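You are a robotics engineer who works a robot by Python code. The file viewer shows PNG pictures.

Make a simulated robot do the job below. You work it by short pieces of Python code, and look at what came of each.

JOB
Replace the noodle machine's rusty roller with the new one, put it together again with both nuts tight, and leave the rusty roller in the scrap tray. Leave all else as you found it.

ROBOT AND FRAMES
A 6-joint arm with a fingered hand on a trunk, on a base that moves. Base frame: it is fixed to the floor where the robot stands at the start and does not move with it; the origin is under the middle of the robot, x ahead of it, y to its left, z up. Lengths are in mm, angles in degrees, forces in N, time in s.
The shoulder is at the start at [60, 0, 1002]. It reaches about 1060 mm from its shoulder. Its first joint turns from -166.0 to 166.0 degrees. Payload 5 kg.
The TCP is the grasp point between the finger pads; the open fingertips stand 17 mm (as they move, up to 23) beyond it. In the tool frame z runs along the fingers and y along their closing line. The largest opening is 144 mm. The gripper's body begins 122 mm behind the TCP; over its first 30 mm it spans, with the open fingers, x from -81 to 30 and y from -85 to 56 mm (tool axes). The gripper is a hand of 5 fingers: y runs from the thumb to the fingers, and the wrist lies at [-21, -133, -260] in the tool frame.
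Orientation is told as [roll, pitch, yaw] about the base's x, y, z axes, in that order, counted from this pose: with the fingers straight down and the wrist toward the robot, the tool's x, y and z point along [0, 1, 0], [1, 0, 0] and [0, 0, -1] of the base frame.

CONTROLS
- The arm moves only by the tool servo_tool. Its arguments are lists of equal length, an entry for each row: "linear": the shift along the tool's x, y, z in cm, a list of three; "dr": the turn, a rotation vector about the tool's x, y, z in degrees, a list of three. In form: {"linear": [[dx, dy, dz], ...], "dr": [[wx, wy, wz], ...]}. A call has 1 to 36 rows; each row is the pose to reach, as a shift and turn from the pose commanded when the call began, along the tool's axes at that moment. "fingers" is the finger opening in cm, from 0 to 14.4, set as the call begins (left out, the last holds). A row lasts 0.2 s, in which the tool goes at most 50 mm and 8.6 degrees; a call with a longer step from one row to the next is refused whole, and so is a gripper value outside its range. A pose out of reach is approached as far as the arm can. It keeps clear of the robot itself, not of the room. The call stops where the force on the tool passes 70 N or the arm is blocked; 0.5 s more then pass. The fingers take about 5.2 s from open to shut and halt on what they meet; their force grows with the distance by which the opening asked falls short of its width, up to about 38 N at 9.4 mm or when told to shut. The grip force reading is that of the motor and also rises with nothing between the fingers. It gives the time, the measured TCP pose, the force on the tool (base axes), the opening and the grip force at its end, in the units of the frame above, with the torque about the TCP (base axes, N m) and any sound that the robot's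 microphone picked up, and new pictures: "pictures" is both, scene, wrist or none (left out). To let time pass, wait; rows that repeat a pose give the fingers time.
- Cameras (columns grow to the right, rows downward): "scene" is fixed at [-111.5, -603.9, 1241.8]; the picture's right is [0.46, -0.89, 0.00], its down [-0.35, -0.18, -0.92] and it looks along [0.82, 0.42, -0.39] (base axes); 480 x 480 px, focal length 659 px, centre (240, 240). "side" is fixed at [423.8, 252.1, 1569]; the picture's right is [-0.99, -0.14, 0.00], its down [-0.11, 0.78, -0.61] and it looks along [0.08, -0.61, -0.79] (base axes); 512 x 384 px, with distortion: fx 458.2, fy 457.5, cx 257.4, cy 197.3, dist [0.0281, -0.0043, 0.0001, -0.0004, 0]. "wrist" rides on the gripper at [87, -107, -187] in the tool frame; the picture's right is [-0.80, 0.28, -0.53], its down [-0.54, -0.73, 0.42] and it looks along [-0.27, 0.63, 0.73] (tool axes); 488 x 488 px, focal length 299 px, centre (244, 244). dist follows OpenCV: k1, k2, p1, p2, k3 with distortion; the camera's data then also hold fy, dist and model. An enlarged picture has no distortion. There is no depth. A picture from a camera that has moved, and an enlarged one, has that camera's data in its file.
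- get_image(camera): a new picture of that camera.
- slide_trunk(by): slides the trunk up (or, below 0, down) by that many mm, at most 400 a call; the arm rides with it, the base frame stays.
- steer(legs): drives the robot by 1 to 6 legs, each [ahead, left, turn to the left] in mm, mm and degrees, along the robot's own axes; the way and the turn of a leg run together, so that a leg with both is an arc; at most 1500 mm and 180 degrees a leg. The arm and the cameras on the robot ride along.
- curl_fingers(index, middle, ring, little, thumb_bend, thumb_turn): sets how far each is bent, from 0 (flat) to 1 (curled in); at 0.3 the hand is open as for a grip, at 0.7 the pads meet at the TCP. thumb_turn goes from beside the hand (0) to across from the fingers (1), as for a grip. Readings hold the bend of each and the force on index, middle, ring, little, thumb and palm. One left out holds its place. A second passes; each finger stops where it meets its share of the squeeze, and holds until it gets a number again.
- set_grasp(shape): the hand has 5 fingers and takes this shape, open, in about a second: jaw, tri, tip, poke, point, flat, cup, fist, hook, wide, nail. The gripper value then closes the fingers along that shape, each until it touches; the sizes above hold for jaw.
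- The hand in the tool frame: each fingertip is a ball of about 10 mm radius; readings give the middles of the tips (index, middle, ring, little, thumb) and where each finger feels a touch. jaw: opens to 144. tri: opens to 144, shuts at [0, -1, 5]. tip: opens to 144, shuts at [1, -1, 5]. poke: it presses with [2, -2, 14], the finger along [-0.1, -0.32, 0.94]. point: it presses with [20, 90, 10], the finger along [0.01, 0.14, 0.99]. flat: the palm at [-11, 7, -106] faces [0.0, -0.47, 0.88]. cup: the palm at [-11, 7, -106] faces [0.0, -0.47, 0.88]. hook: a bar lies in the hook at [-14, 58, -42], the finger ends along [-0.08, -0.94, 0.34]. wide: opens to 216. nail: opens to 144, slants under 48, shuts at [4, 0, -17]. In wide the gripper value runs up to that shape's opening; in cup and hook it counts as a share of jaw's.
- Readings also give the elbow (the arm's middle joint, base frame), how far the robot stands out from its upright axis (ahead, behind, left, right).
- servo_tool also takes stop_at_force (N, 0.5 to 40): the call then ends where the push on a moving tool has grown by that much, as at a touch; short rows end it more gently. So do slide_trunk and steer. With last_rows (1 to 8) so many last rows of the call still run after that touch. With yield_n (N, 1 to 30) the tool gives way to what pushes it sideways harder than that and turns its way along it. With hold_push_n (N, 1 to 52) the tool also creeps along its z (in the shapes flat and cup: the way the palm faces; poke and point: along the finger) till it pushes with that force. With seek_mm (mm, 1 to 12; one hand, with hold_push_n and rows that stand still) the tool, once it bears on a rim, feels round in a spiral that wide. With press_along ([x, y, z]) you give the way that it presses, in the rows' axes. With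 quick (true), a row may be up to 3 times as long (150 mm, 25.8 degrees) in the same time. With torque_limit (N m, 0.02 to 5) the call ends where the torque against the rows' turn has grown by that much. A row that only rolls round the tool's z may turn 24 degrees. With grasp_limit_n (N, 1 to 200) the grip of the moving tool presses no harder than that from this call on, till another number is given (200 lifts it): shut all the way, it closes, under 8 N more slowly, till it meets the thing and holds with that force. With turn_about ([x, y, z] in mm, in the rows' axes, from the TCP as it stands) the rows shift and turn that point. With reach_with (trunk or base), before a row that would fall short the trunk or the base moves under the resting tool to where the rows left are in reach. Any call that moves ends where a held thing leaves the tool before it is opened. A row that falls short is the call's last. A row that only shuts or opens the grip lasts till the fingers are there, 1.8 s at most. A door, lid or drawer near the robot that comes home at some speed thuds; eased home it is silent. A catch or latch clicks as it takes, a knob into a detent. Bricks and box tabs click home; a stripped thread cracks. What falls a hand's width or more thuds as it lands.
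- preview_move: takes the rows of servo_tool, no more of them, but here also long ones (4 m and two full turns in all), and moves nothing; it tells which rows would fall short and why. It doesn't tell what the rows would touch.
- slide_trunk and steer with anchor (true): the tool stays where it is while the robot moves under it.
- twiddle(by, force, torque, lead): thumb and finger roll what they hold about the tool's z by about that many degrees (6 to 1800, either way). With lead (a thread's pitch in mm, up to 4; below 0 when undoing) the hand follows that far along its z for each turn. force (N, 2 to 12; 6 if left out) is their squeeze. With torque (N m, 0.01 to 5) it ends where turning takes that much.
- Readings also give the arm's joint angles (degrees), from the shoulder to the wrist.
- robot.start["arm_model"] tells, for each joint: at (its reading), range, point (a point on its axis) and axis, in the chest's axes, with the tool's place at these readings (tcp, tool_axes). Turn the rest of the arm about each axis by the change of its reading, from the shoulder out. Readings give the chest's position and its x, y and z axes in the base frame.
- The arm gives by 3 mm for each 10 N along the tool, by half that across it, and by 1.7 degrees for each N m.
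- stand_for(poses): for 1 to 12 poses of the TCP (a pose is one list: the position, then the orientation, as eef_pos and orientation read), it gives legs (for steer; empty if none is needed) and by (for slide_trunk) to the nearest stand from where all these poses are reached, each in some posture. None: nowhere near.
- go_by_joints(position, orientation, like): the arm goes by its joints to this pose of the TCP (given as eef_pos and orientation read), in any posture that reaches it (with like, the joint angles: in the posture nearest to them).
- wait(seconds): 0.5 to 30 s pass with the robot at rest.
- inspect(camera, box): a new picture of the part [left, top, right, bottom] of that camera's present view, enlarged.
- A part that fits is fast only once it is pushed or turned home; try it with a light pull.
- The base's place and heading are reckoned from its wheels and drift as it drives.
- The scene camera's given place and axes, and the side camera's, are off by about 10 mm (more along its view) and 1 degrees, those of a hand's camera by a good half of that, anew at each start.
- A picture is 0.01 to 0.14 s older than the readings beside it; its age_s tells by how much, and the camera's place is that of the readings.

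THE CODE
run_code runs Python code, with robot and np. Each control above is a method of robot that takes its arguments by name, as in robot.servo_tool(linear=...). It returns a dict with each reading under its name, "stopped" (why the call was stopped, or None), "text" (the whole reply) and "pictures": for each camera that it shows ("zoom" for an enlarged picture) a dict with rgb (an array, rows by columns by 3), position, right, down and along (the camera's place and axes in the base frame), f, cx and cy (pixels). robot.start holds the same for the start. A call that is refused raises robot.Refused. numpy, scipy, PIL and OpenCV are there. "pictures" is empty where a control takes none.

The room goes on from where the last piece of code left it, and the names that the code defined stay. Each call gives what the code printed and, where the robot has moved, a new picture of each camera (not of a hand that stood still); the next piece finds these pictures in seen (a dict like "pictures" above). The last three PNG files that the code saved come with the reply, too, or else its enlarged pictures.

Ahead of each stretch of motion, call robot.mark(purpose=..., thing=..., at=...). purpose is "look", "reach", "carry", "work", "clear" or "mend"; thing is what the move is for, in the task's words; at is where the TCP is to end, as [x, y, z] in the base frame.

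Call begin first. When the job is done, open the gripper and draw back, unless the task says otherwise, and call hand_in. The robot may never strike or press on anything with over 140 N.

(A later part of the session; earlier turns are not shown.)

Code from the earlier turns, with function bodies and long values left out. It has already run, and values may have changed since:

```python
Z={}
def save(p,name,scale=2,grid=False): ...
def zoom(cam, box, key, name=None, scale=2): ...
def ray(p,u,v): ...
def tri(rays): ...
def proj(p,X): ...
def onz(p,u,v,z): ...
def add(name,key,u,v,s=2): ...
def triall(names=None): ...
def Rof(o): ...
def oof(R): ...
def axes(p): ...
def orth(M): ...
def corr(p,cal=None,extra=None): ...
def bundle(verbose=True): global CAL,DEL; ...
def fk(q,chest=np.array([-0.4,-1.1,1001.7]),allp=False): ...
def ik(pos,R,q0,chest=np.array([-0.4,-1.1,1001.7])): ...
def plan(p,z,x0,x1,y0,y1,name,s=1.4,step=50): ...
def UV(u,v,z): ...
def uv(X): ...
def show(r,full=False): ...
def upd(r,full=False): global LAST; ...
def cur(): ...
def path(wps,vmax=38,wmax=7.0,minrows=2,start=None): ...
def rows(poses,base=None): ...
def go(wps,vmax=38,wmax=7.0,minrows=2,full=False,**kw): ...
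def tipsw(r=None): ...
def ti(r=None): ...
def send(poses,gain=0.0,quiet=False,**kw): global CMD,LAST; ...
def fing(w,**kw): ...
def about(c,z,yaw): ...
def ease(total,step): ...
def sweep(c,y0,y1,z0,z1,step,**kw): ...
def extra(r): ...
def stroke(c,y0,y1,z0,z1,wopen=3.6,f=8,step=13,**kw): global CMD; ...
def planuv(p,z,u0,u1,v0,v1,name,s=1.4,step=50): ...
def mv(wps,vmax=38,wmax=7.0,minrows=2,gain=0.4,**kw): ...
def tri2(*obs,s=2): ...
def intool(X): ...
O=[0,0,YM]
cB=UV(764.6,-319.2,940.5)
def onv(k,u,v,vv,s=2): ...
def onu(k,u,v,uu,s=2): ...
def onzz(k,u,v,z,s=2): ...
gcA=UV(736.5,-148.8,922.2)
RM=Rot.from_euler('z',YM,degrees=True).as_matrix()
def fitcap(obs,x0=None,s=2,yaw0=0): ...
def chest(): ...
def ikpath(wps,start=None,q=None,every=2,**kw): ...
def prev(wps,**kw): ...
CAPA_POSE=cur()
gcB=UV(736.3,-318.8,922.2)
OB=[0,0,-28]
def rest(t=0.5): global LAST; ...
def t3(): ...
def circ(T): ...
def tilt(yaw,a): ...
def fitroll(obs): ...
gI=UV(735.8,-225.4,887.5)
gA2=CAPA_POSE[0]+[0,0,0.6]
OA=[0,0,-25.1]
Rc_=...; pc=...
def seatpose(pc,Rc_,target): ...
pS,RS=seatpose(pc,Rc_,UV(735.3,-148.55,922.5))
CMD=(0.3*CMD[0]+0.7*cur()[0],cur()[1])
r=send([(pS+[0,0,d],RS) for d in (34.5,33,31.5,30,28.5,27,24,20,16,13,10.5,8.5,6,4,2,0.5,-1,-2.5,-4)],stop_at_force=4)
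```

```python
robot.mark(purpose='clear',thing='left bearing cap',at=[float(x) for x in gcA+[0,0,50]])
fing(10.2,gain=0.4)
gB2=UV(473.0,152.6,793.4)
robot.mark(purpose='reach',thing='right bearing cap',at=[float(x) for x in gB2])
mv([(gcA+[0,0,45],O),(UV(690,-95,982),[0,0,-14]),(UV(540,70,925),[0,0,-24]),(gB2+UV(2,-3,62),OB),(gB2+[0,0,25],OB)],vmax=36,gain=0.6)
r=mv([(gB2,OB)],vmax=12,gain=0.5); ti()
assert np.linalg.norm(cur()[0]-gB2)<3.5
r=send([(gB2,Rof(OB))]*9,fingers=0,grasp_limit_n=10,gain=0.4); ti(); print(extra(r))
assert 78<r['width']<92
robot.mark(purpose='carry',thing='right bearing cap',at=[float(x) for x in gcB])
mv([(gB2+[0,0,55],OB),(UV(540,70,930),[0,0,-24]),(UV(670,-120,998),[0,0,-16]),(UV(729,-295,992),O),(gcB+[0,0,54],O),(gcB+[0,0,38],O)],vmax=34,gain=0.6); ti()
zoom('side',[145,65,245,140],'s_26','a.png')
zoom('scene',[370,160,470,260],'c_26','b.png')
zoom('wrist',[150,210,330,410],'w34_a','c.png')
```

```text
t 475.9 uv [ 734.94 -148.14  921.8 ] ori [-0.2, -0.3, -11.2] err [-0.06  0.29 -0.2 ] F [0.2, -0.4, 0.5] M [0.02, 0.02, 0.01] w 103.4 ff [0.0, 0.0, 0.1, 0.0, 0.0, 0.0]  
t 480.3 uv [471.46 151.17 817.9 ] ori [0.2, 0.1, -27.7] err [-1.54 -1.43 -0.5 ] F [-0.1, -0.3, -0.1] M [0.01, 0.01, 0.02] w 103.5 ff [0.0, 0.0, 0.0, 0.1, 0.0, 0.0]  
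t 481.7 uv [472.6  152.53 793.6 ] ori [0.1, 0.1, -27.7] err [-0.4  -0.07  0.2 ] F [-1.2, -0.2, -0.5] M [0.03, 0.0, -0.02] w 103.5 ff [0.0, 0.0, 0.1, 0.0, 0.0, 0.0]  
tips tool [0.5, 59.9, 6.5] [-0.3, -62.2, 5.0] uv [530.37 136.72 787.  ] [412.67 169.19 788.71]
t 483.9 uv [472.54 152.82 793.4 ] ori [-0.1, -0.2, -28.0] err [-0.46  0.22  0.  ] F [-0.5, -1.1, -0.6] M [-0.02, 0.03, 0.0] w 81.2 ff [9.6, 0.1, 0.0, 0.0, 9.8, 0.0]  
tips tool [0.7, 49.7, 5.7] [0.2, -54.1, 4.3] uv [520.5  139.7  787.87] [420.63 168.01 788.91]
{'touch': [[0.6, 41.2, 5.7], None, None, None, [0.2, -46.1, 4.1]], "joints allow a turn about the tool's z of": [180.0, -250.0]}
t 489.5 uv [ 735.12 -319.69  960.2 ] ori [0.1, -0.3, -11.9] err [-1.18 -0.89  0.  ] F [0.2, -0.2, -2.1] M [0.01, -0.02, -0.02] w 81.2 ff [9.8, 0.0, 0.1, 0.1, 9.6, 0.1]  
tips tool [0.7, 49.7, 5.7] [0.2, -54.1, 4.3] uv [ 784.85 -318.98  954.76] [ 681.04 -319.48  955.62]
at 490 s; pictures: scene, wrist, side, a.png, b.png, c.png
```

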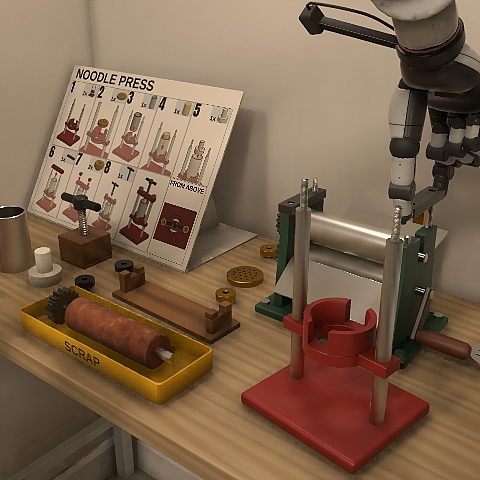

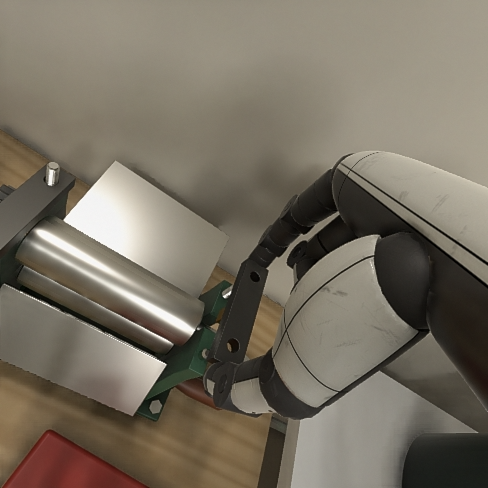

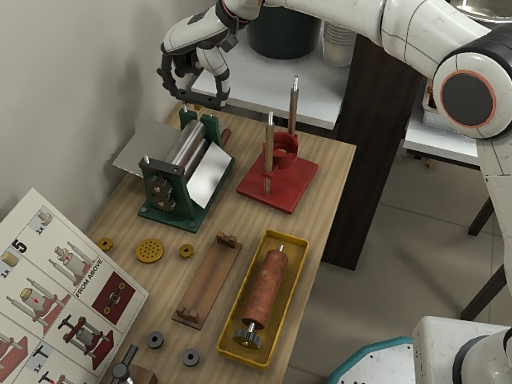

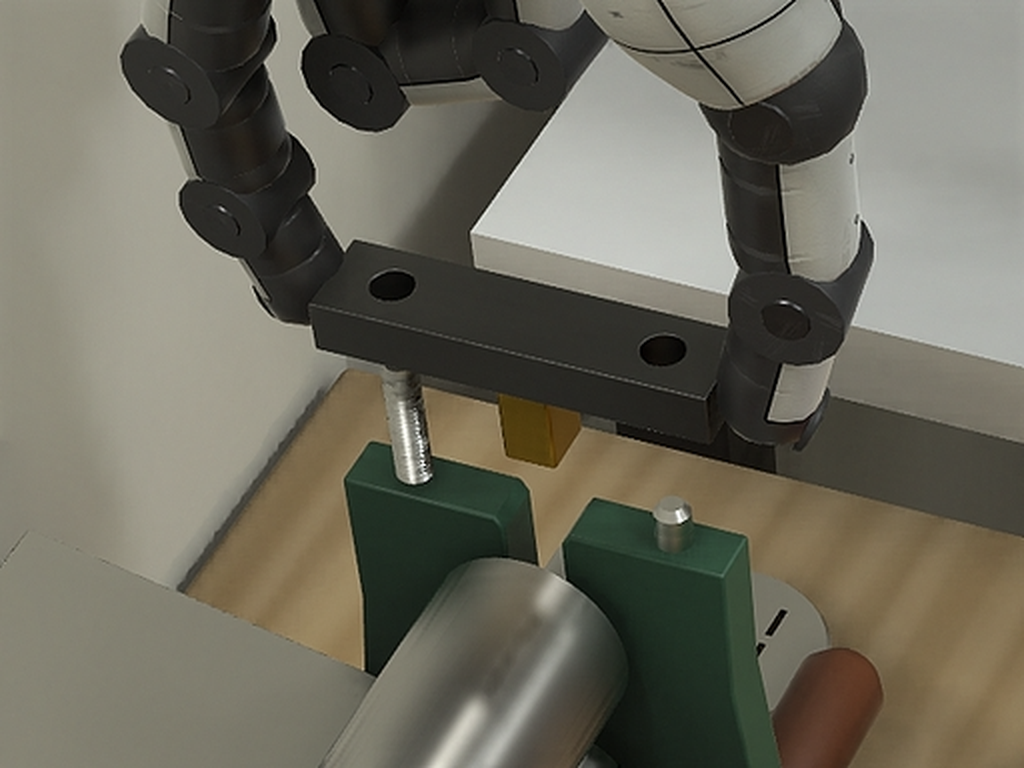

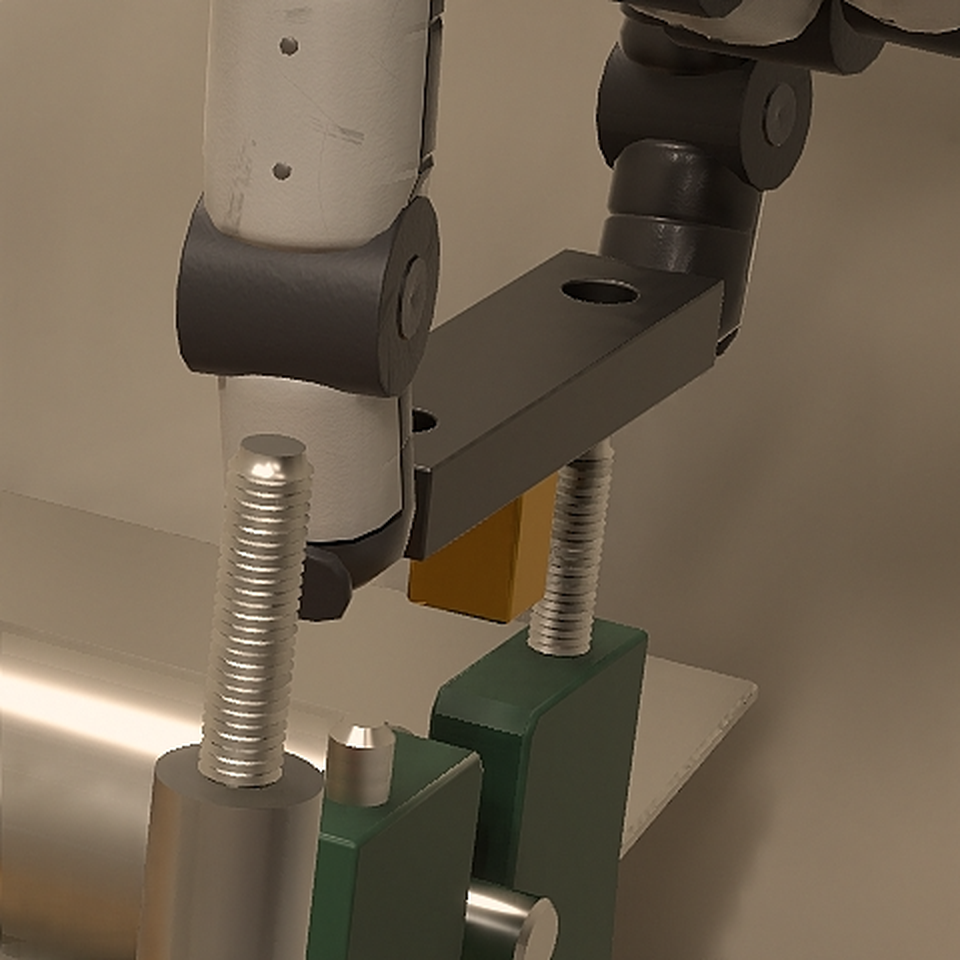

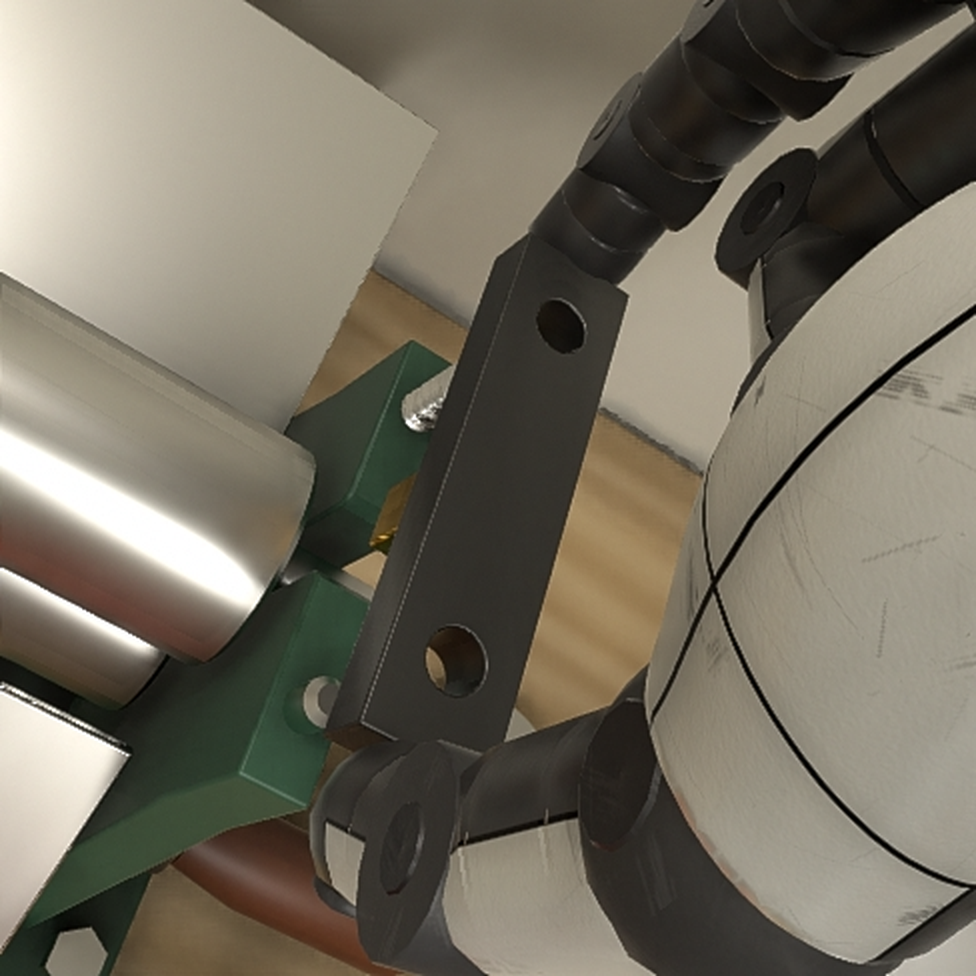

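```python
tB,_=fitcap([('hf','s_9',775,556),('blt','s_9',345,495),('brt','s_9',402,417),('flt','s_9',826,617),('frt','s_9',876,536),('flu','s_9',831,667),('blu','s_9',355,547),('hf','c_9',217,883),('blt','c_9',431,644),('brt','c_9',621,692),('bru','c_9',610,792),('frt','c_1b',317,534),('fru','c_1b',307,641)],x0=[735,-318,922])
pc,Rc_=fitcap([('hb','s_26',392,285),('hf','s_26',663,350),('blt','s_26',308,304),('brt','s_26',354,239),('flt','s_26',707,401),('flu','s_26',711,444),('blu','s_26',316,347),('hb','c_26',601,291),('blt','c_26',566,249),('brt','c_26',724,281),('bru','c_26',715,363),('frt','c_26',431,469),('fru','c_26',424,560)])
pS,RS=seatpose(pc,Rc_,tB); print(uv(pS),oof(RS),'cmd',uv(CMD[0]))
CMD=(0.3*CMD[0]+0.7*cur()[0],cur()[1])
r=send([(pS+[0,0,d],RS) for d in (35.5,33.5,31.5,30,28.5,27,24,20,16,13,10.5,8.5,6,4,2,0.5,-1,-2.5,-4,-5.5)],stop_at_force=4); ti()
zoom('side',[145,75,245,150],'s_27','a.png')
zoom('scene',[370,180,470,280],'c_27','b.png')
```

```text
cap uvz [ 735.1  -318.02  922.56] rpy [-0.03  0.1   0.06] rms 1.24
cap uvz [ 734.05 -318.36  960.77] rpy [-1.26  0.3   0.28] rms 1.16
[ 736.16 -319.33  921.97] [  1.37  -0.59 -12.19] cmd [ 735.59 -319.33  960.2 ]
t 494.1 uv [ 736.29 -319.44  922.4 ] ori [1.3, -0.5, -12.4] err [0. 0. 0.] F [0.6, -1.0, -0.1] M [-0.03, -0.06, 0.01] w 80.8 ff [9.9, 0.0, 0.0, 0.0, 9.3, 0.0] stopped in row 20: the force on the tool changed by as much as was asked; the commanded pose now lies on the row's line, as far along as the tool got 
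tips tool [0.7, 49.7, 5.7] [0.2, -54.1, 4.3] uv [ 786.05 -319.04  917.15] [ 682.24 -318.67  917.63]
at 494 s; pictures: scene, wrist, side, a.png, b.png
```

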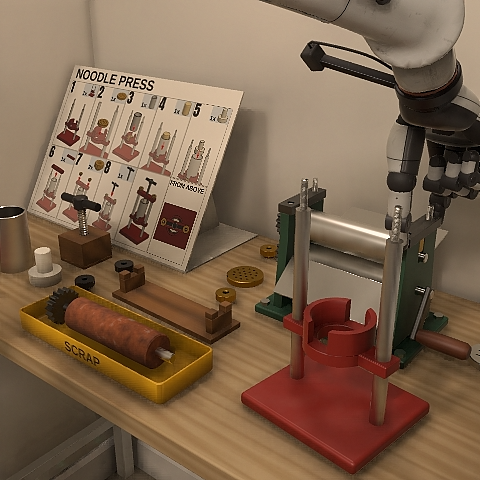

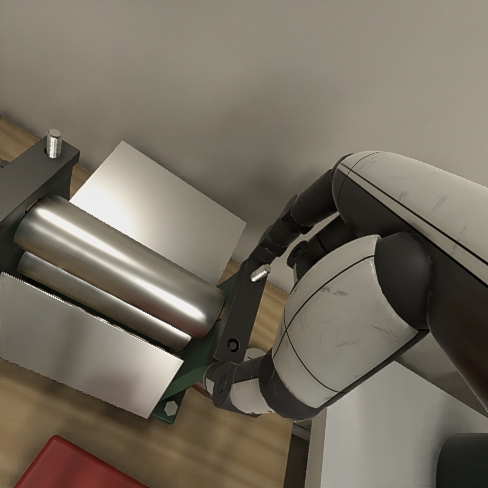

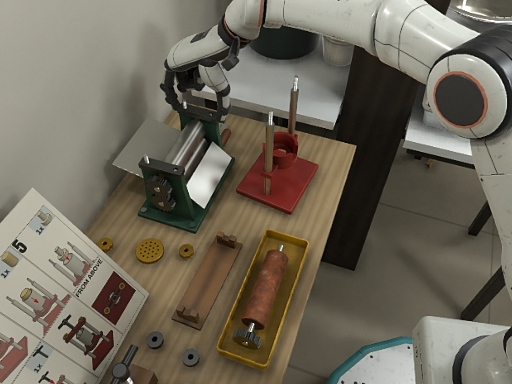

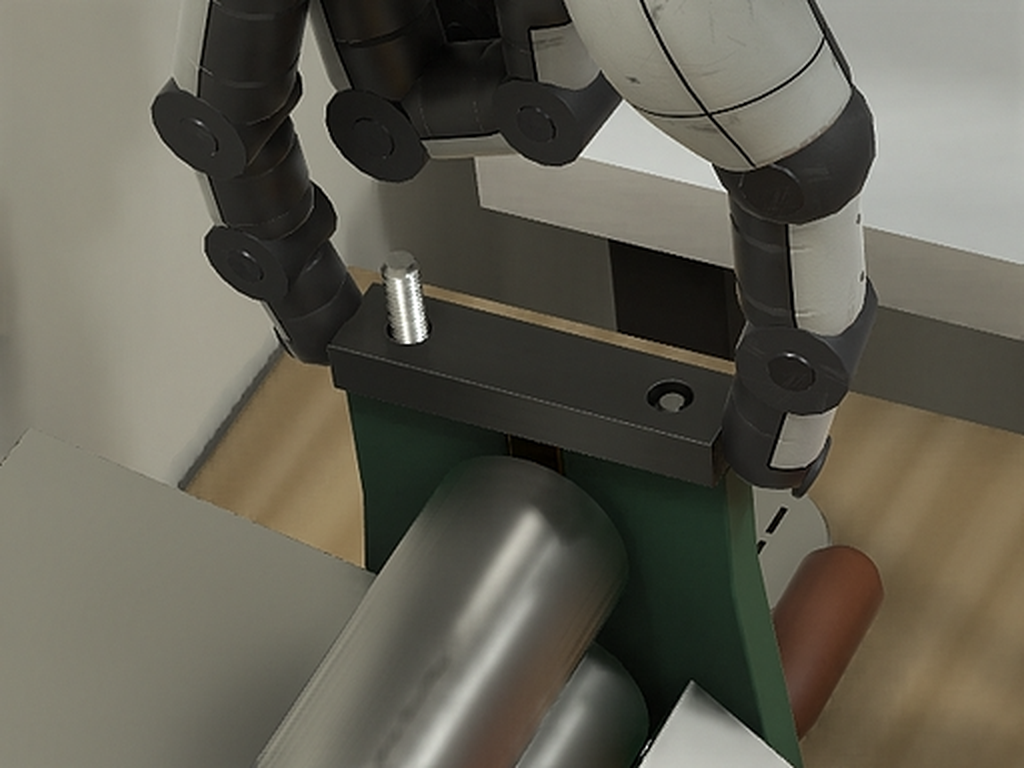

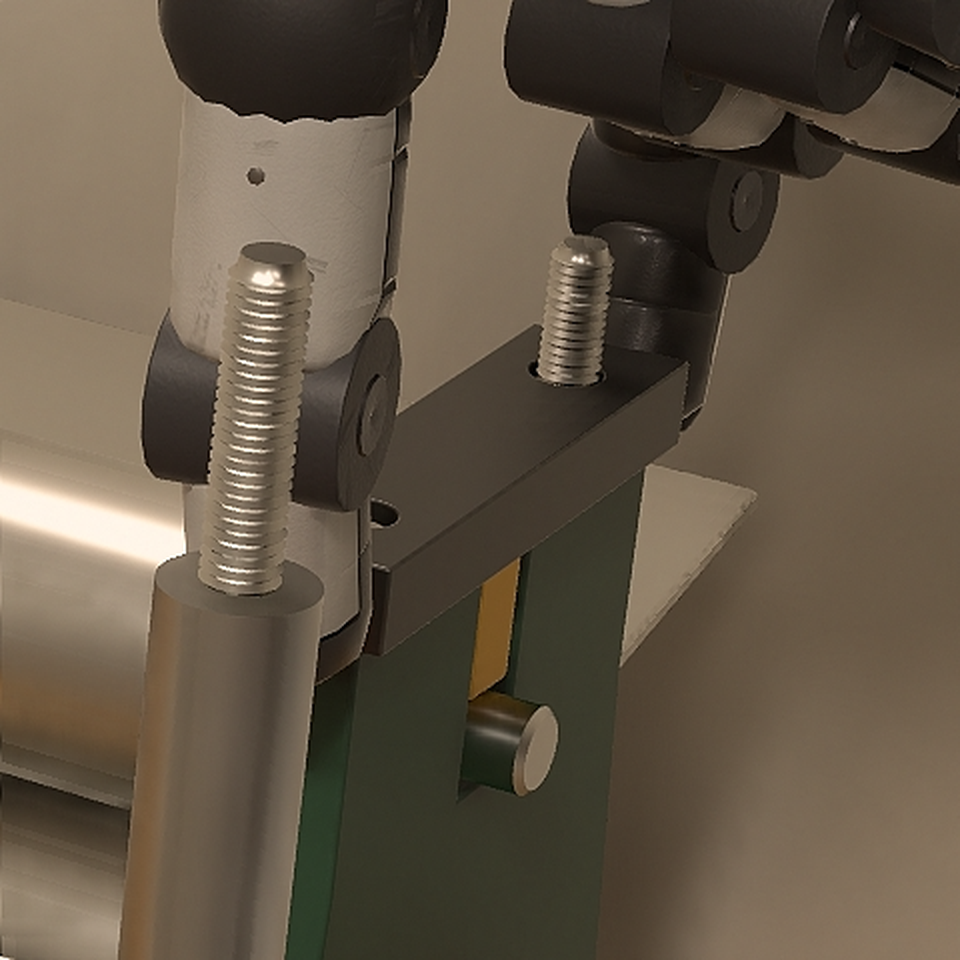

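```python
robot.mark(purpose='clear',thing='right bearing cap',at=[float(x) for x in gcB+[0,0,50]])
fing(10.2,gain=0.4)
mv([(gcB+[0,0,30],O),(gcB+UV(-3,10,55),O)],vmax=28)
gnB=UV(562.4,125.0,778.8)
robot.mark(purpose='reach',thing='right nut',at=[float(x) for x in gnB])
mv([(UV(690,-150,990),O),(UV(600,50,915),O),(gnB+UV(2,-4,60),O),(gnB+[0,0,22],O)],vmax=36,fingers=4.0,gain=0.6)
r=mv([(gnB,O)],vmax=10,gain=0.5); ti()
zoom('wrist',[170,230,320,380],'w35_a','c.png')
zoom('scene',[50,230,150,330],'c_28','b.png')
```

```text
t 495.6 uv [ 736.78 -319.34  921.9 ] ori [1.3, -0.4, -12.4] err [ 0.49  0.1  -0.5 ] F [-0.4, -0.1, 1.1] M [-0.01, 0.02, 0.0] w 100.0 ff [0.1, 0.0, 0.0, 0.0, 0.1, 0.1]  
t 497.2 uv [ 733.98 -307.97  976.7 ] ori [0.0, 0.2, -11.6] err [ 0.68  0.83 -0.5 ] F [0.4, 1.6, -0.2] M [-0.02, -0.04, -0.01] w 100.0 ff [0.0, 0.0, 0.0, 0.0, 0.1, 0.0]  
t 501.3 uv [559.56 126.4  802.1 ] ori [-0.1, 0.1, -11.9] err [-2.84  1.4   1.3 ] F [0.2, 0.0, -1.0] M [-0.01, 0.01, -0.03] w 39.8 ff [0.0, 0.0, 0.1, 0.0, 0.0, 0.1]  
t 503.3 uv [563.9  124.25 777.5 ] ori [0.0, 0.1, -12.0] err [ 1.5  -0.75 -1.3 ] F [-0.5, 1.7, 0.1] M [-0.02, -0.02, 0.02] w 39.9 ff [0.5, 0.1, 0.0, 0.0, 0.0, 0.0]  
tips tool [-0.1, 29.9, 6.3] [-0.1, -30.8, 3.6] uv [593.79 124.1  771.15] [533.09 124.2  773.95]
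at 503 s; pictures: scene, wrist, side, c.png, b.png
```

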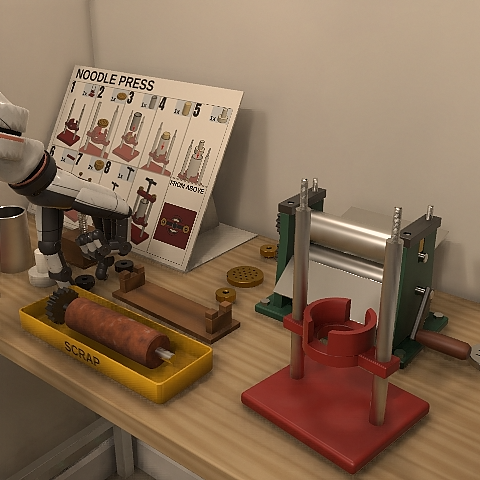

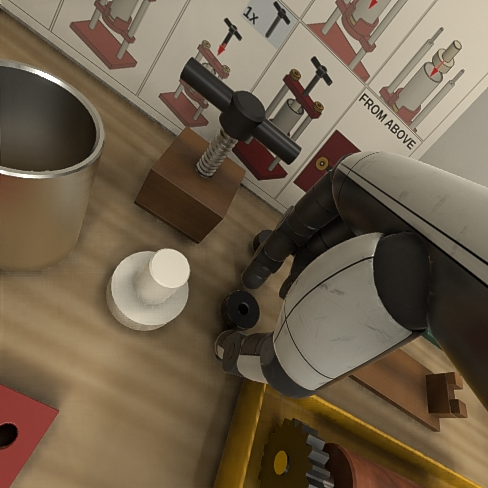

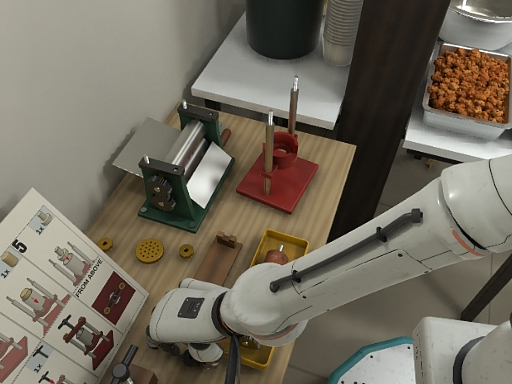

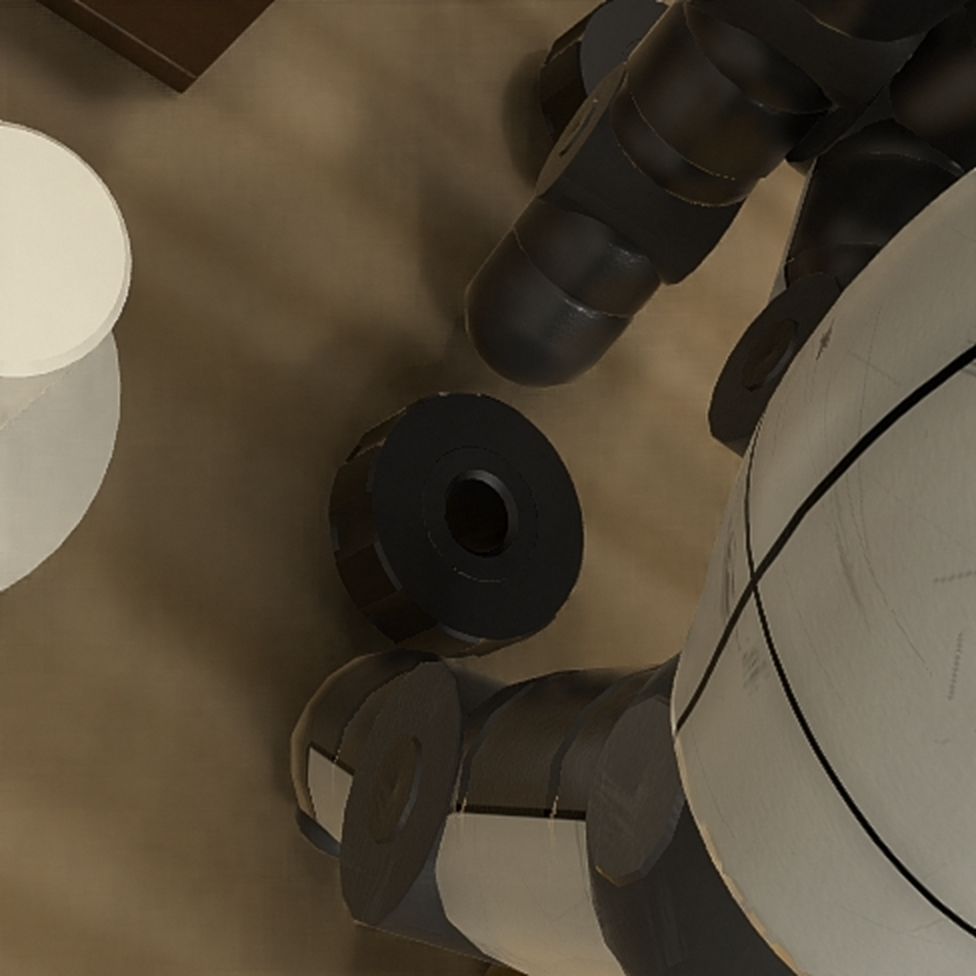

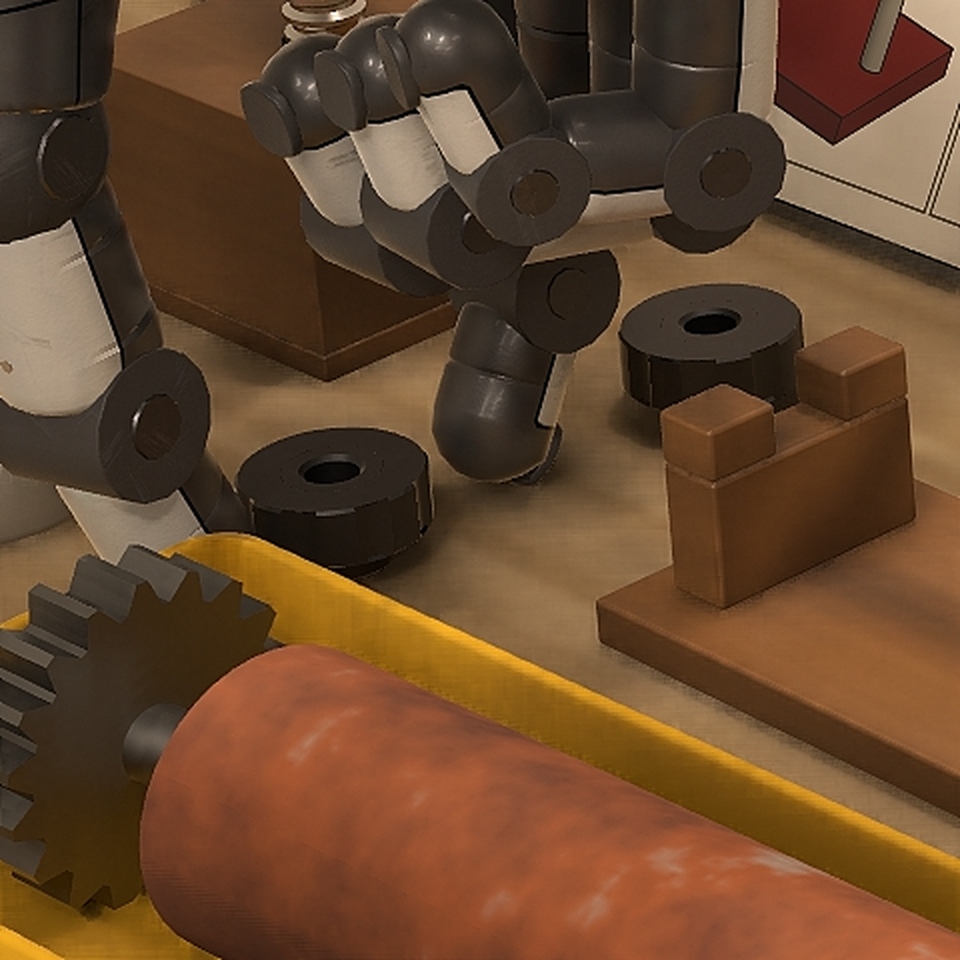

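```python
r=fing(0,grasp_limit_n=8,gain=0.3); ti(); print(extra(r))
assert 19<r['width']<30
pH,RH=about(cB,962,5)
robot.mark(purpose='carry',thing='right nut',at=[float(pH[0]),float(pH[1]),944.0])
mv([(gnB+[0,0,55],O),(UV(600,50,930),[0,0,-9]),(UV(700,-170,998),[0,0,-1]),(pH+UV(-2,6,22),RH),(pH,RH)],vmax=36,gain=0.6); ti()
zoom('side',[150,70,230,130],'s_29','a.png')
zoom('scene',[390,160,470,240],'c_29','b.png')
zoom('wrist',[170,230,320,380],'w36_a','c.png')
```

```text
t 504.8 uv [563.8  124.23 777.6 ] ori [-0.1, 0.1, -11.9] err [ 0.65 -0.4  -0.55] F [-0.6, 0.4, 1.1] M [-0.02, -0.05, 0.01] w 24.6 ff [8.0, 0.0, 0.0, 0.0, 7.1, 0.0]  
tips tool [0.3, 22.2, 6.1] [0.6, -22.9, 3.6] uv [585.99 124.52 771.46] [540.89 124.82 774.04]
{'touch': [[0.7, 15.2, 6.8], None, None, None, [1.3, -13.3, 4.5]], "joints allow a turn about the tool's z of": [200.0, -230.0]}
t 510.1 uv [ 765.53 -318.49  960.5 ] ori [0.0, -0.3, 4.8] err [ 0.2  0.7 -1.5] F [-0.3, -0.8, -0.1] M [-0.01, 0.01, -0.01] w 24.7 ff [7.1, 0.0, 0.0, 0.1, 6.9, 0.0]  
tips tool [0.3, 22.2, 6.1] [0.6, -22.2, 3.9] uv [ 786.73 -311.81  954.52] [ 744.11 -324.29  956.48]
at 510 s; pictures: scene, wrist, side, a.png, b.png, c.png
```

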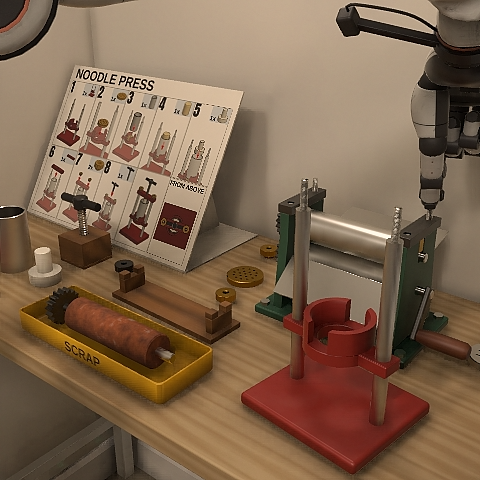

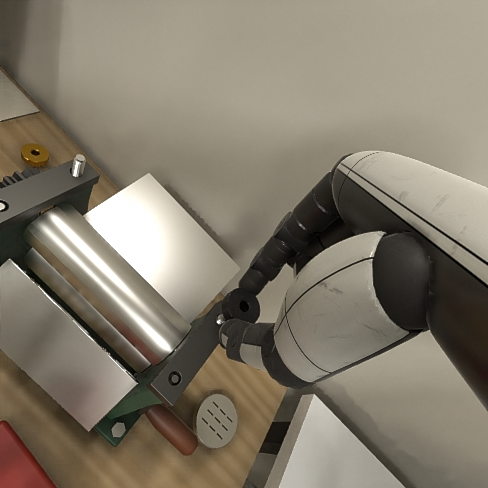

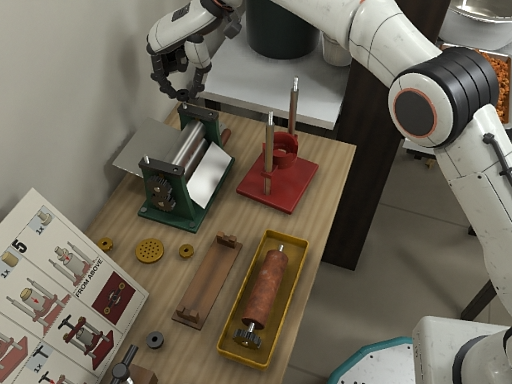

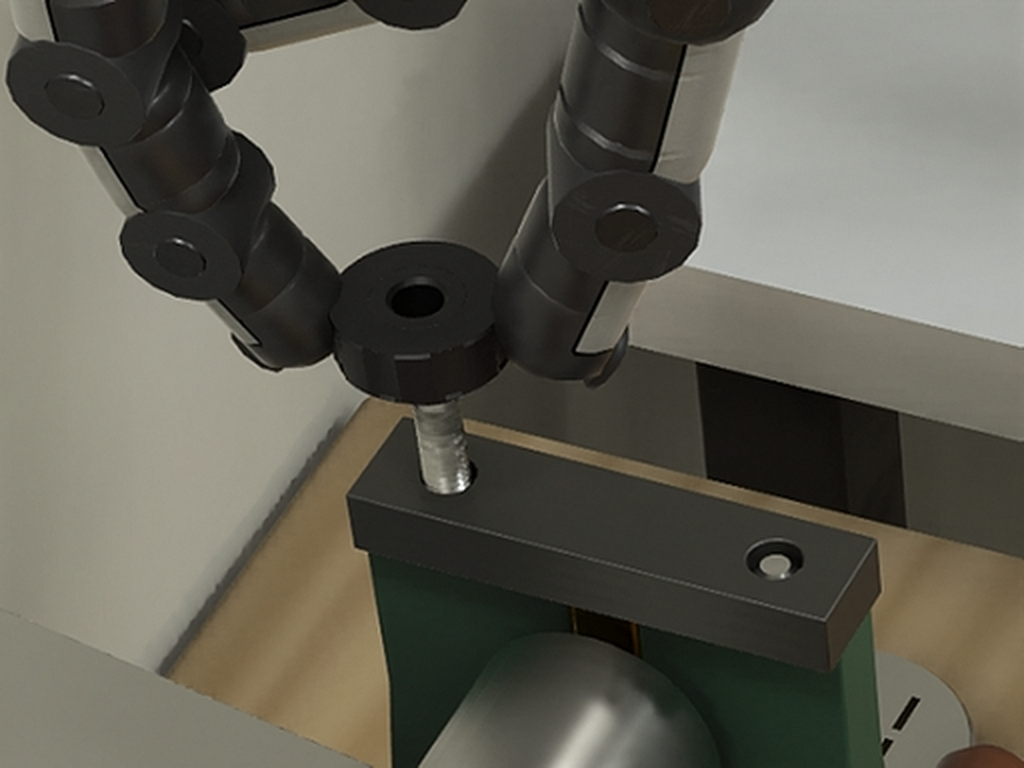

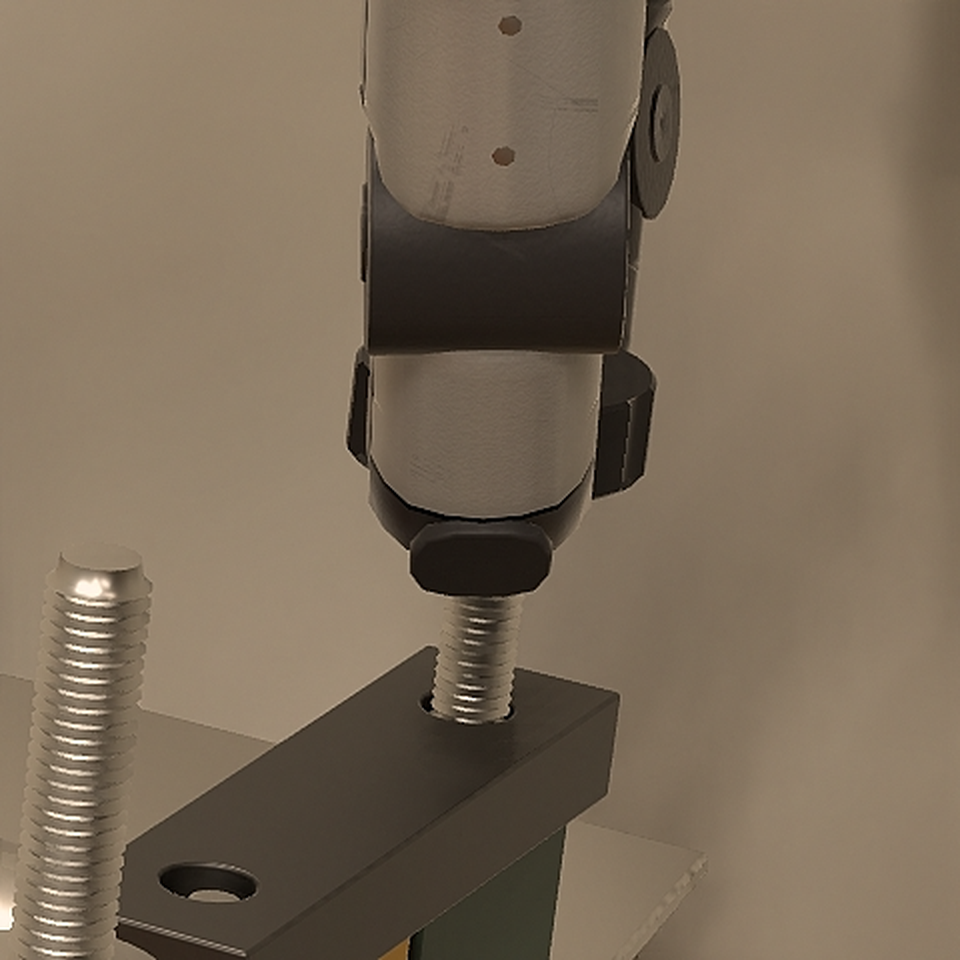

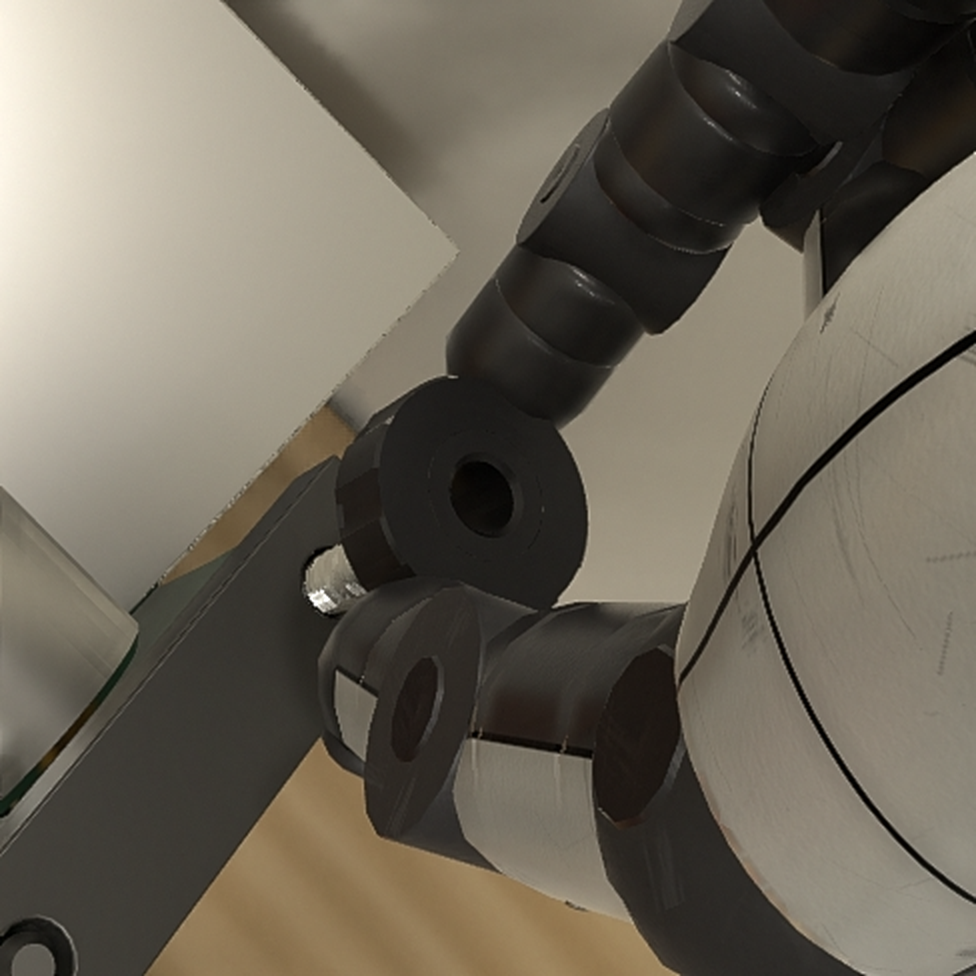

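```python
X,e=tri2(('s_29',415,298),('c_29',504.5,366)); print('nut top',uv(X),e,intool(X))
S_,e=tri2(('s_8',433,324),('c_1b',550,124)); print('stud',uv(S_),e)
d=S_-X; d[2]=0; print(uv(d))
p,R=cur(); CMD=(0.3*CMD[0]+0.7*p,R)
pS=p+d
r=send([(np.array([pS[0],pS[1],z]),Rof([0,0,5])) for z in (959.5,958.5,957.5,956.5,955.5,954,952,950,948,946,944.5,943,941.5,940,938.5)],stop_at_force=3); ti()
zoom('side',[150,70,230,130],'s_30','a.png')
zoom('scene',[390,160,470,240],'c_30','b.png')
zoom('wrist',[170,230,320,380],'w37_a','c.png')
```

```text
nut top [ 765.54 -317.04  959.78] [0.24 0.24] [1.38 0.42 0.73]
stud [ 765.25 -317.92  940.54] [0.23 0.23]
[-0.29 -0.88  0.  ]
t 513.5 uv [ 766.15 -319.99  944.6 ] ori [0.2, 0.4, 5.3] err [0. 0. 0.] F [0.6, 2.0, 0.6] M [-0.01, 0.0, -0.02] w 24.9 ff [8.0, 0.0, 0.0, 0.0, 7.3, 0.0] stopped in row 15: the force on the tool changed by as much as was asked; the commanded pose now lies on the row's line, as far along as the tool got 
tips tool [0.3, 21.3, 4.9] [-0.5, -23.1, 4.0] uv [ 786.37 -313.4   939.55] [ 744.2  -327.3   940.76]
at 513 s; pictures: scene, wrist, side, a.png, b.png, c.png
```

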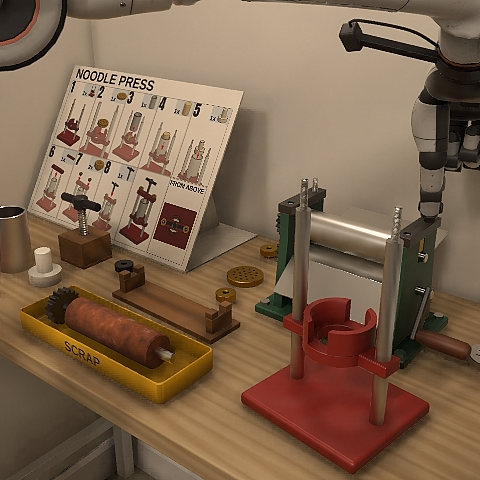

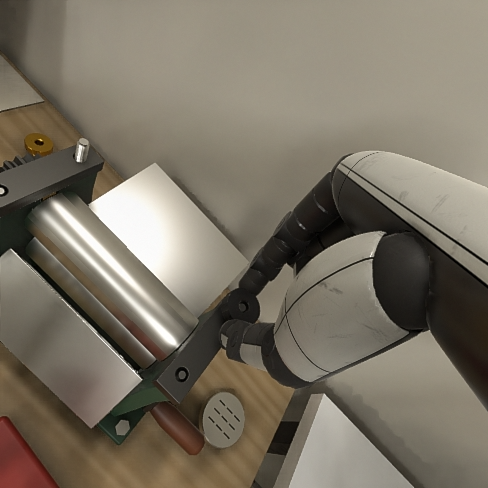

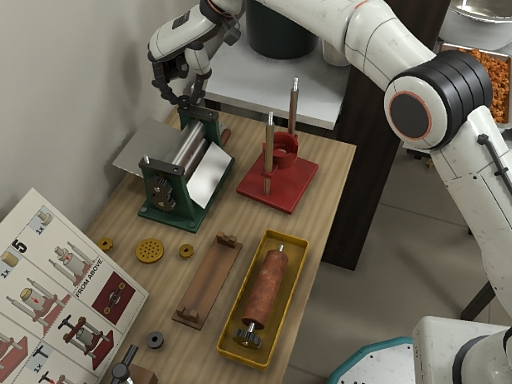

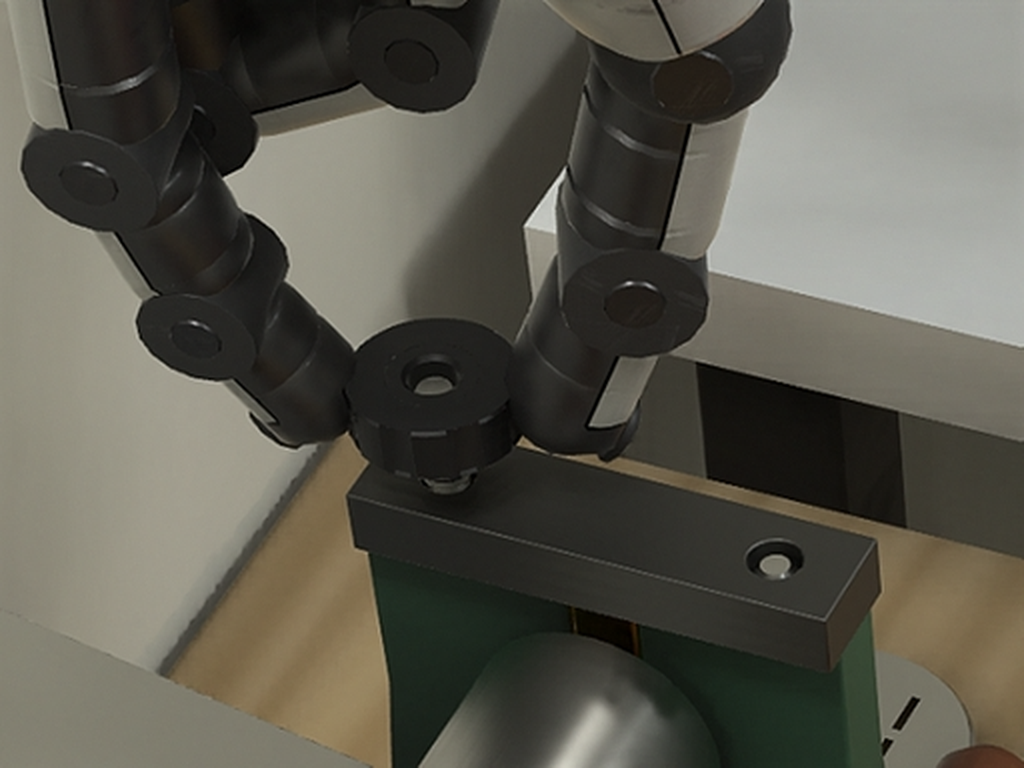

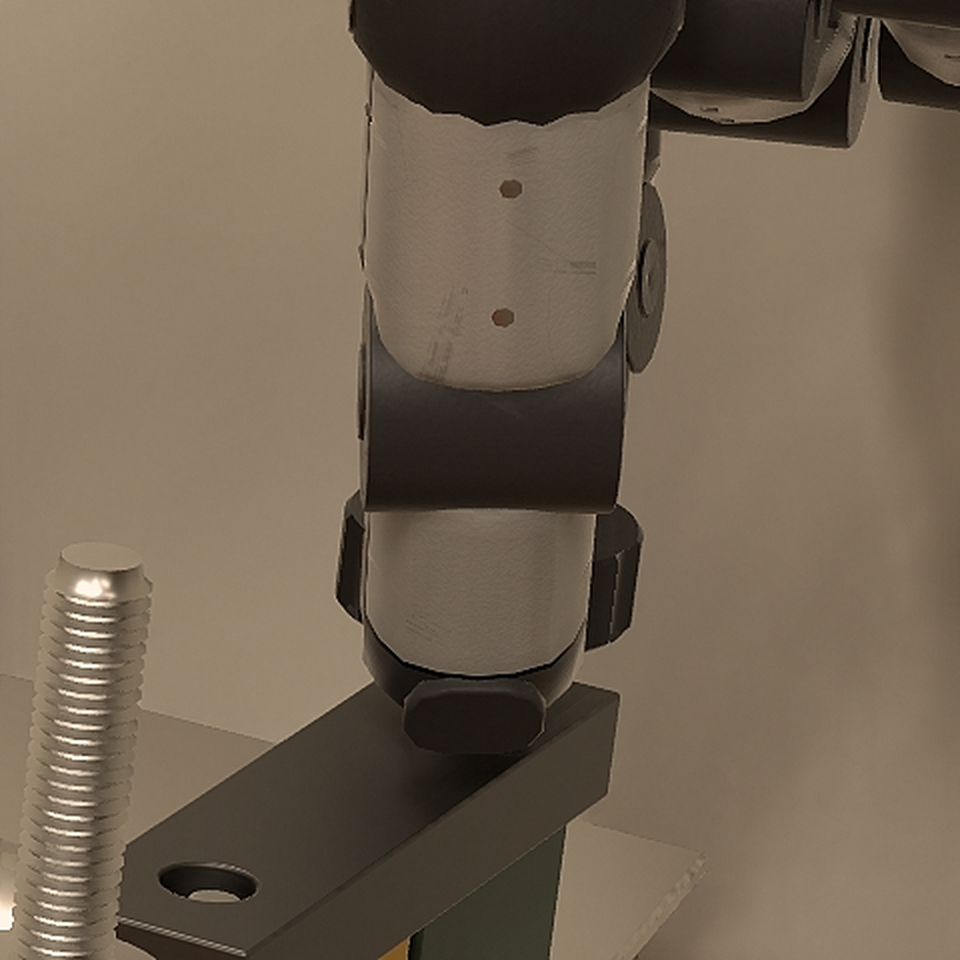

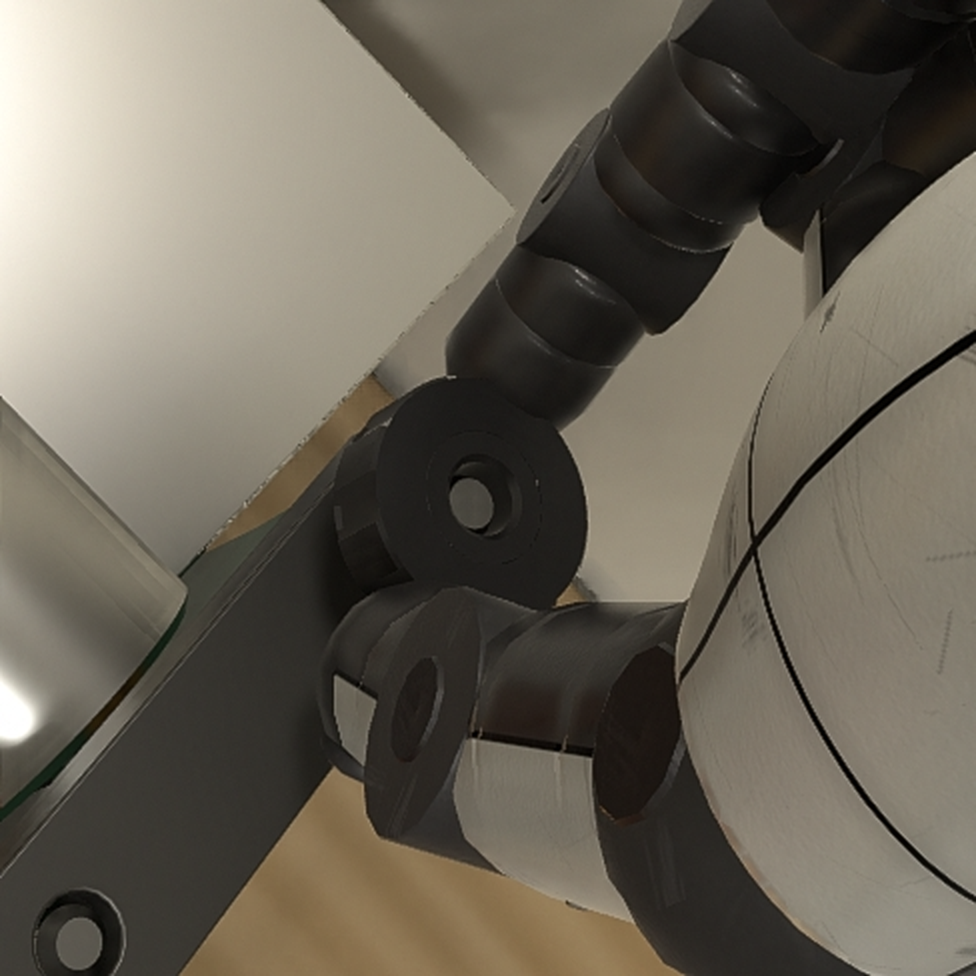

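```python
def edge(p,x0,x1,y0,y1):
    g=np.asarray(p['rgb']).astype(float).mean(2)[y0:y1,x0:x1].mean(1)
    dg=-np.diff(g); i=int(np.argmax(dg)); a=max(i-2,0); w=np.clip(dg[a:i+3],0,None)
    return y0+1+(w*np.arange(a,a+len(w))).sum()/w.sum()
refB=edge(Z['c_1b'],265,285,30,56)+180   # seated, in the box [390,165,470,245]
def hB(name=None):
    p=zoom('scene',[390,165,470,245],'c_hB',name); return round((refB-edge(p,236,256,190,234))/4.55,2)
print(refB,edge(Z['c_8'],235,255,190,234))
robot.mark(purpose='work',thing='right nut',at=[float(cB[0]),float(cB[1]),940.0])
r=sweep(cB,5,-102,944.2,942.8,12,gain=0.3); print('height',hB(),extra(r))
z=943.2
for i in range(3):
    r=stroke(cB,12,-102,z,z-0.9,wopen=3.5); z-=0.4; print('height',hB('b.png'))
```

```text
227.46930658827597 227.1478567552903
t 516.0 uv [ 764.2  -318.97  942.8 ] ori [0.3, 0.0, -102.1] err [-0.2   0.93  0.  ] F [0.1, 1.4, 2.5] M [0.05, 0.0, 0.04] w 24.5 ff [6.5, 0.1, 0.0, 0.1, 8.3, 0.0]  
height 4.56 {'touch': [[-0.6, 13.6, 5.3], None, None, None, [2.3, -14.2, 4.2]], "joints allow a turn about the tool's z of": [10.0, -120.0]}
t 522.3 uv [ 764.19 -320.41  942.8 ] ori [-0.1, -0.4, 11.8] err [-1.13 -1.31 -0.4 ] F [-1.2, 0.2, 0.6] M [-0.01, -0.05, -0.01] w 24.0 ff [8.1, 0.0, 0.1, 0.1, 7.9, 0.1]  
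t 525.0 uv [ 764.06 -318.8   941.9 ] ori [0.6, -0.2, -102.3] err [-0.34  1.1  -0.4 ] F [-0.4, 1.5, 0.7] M [0.01, -0.03, 0.03] w 21.3 ff [6.1, 0.0, 0.0, 0.0, 7.8, 0.0]  
height 4.17
t 530.1 uv [ 765.23 -319.98  941.9 ] ori [0.3, 0.1, 12.4] err [-0.09 -0.88 -0.9 ] F [-0.2, -0.1, 0.7] M [-0.02, 0.06, 0.01] w 24.3 ff [7.7, 0.0, 0.0, 0.0, 7.7, 0.0]  
t 532.8 uv [ 764.74 -318.15  941.2 ] ori [0.3, 0.1, -102.1] err [ 0.34  1.75 -0.7 ] F [4.0, 1.0, 0.5] M [-0.02, -0.02, 0.03] w 25.0 ff [6.8, 0.1, 0.0, 0.0, 8.1, 0.0]  
height 3.78
t 538.4 uv [ 764.02 -320.55  942.4 ] ori [0.0, 0.3, 11.9] err [-1.3  -1.45 -0.  ] F [-1.1, 0.3, -0.3] M [-0.01, 0.01, -0.02] w 25.8 ff [5.9, 0.0, 0.0, 0.1, 6.4, 0.0]  
t 541.2 uv [ 765.63 -318.98  940.7 ] ori [0.1, 0.1, -101.9] err [ 1.23  0.92 -0.8 ] F [-0.4, 3.9, 0.6] M [0.04, -0.04, 0.03] w 26.5 ff [4.6, 0.0, 0.1, 0.0, 8.3, 0.1]  
height 3.42
at 541 s; pictures: scene, wrist, side, b.png
```

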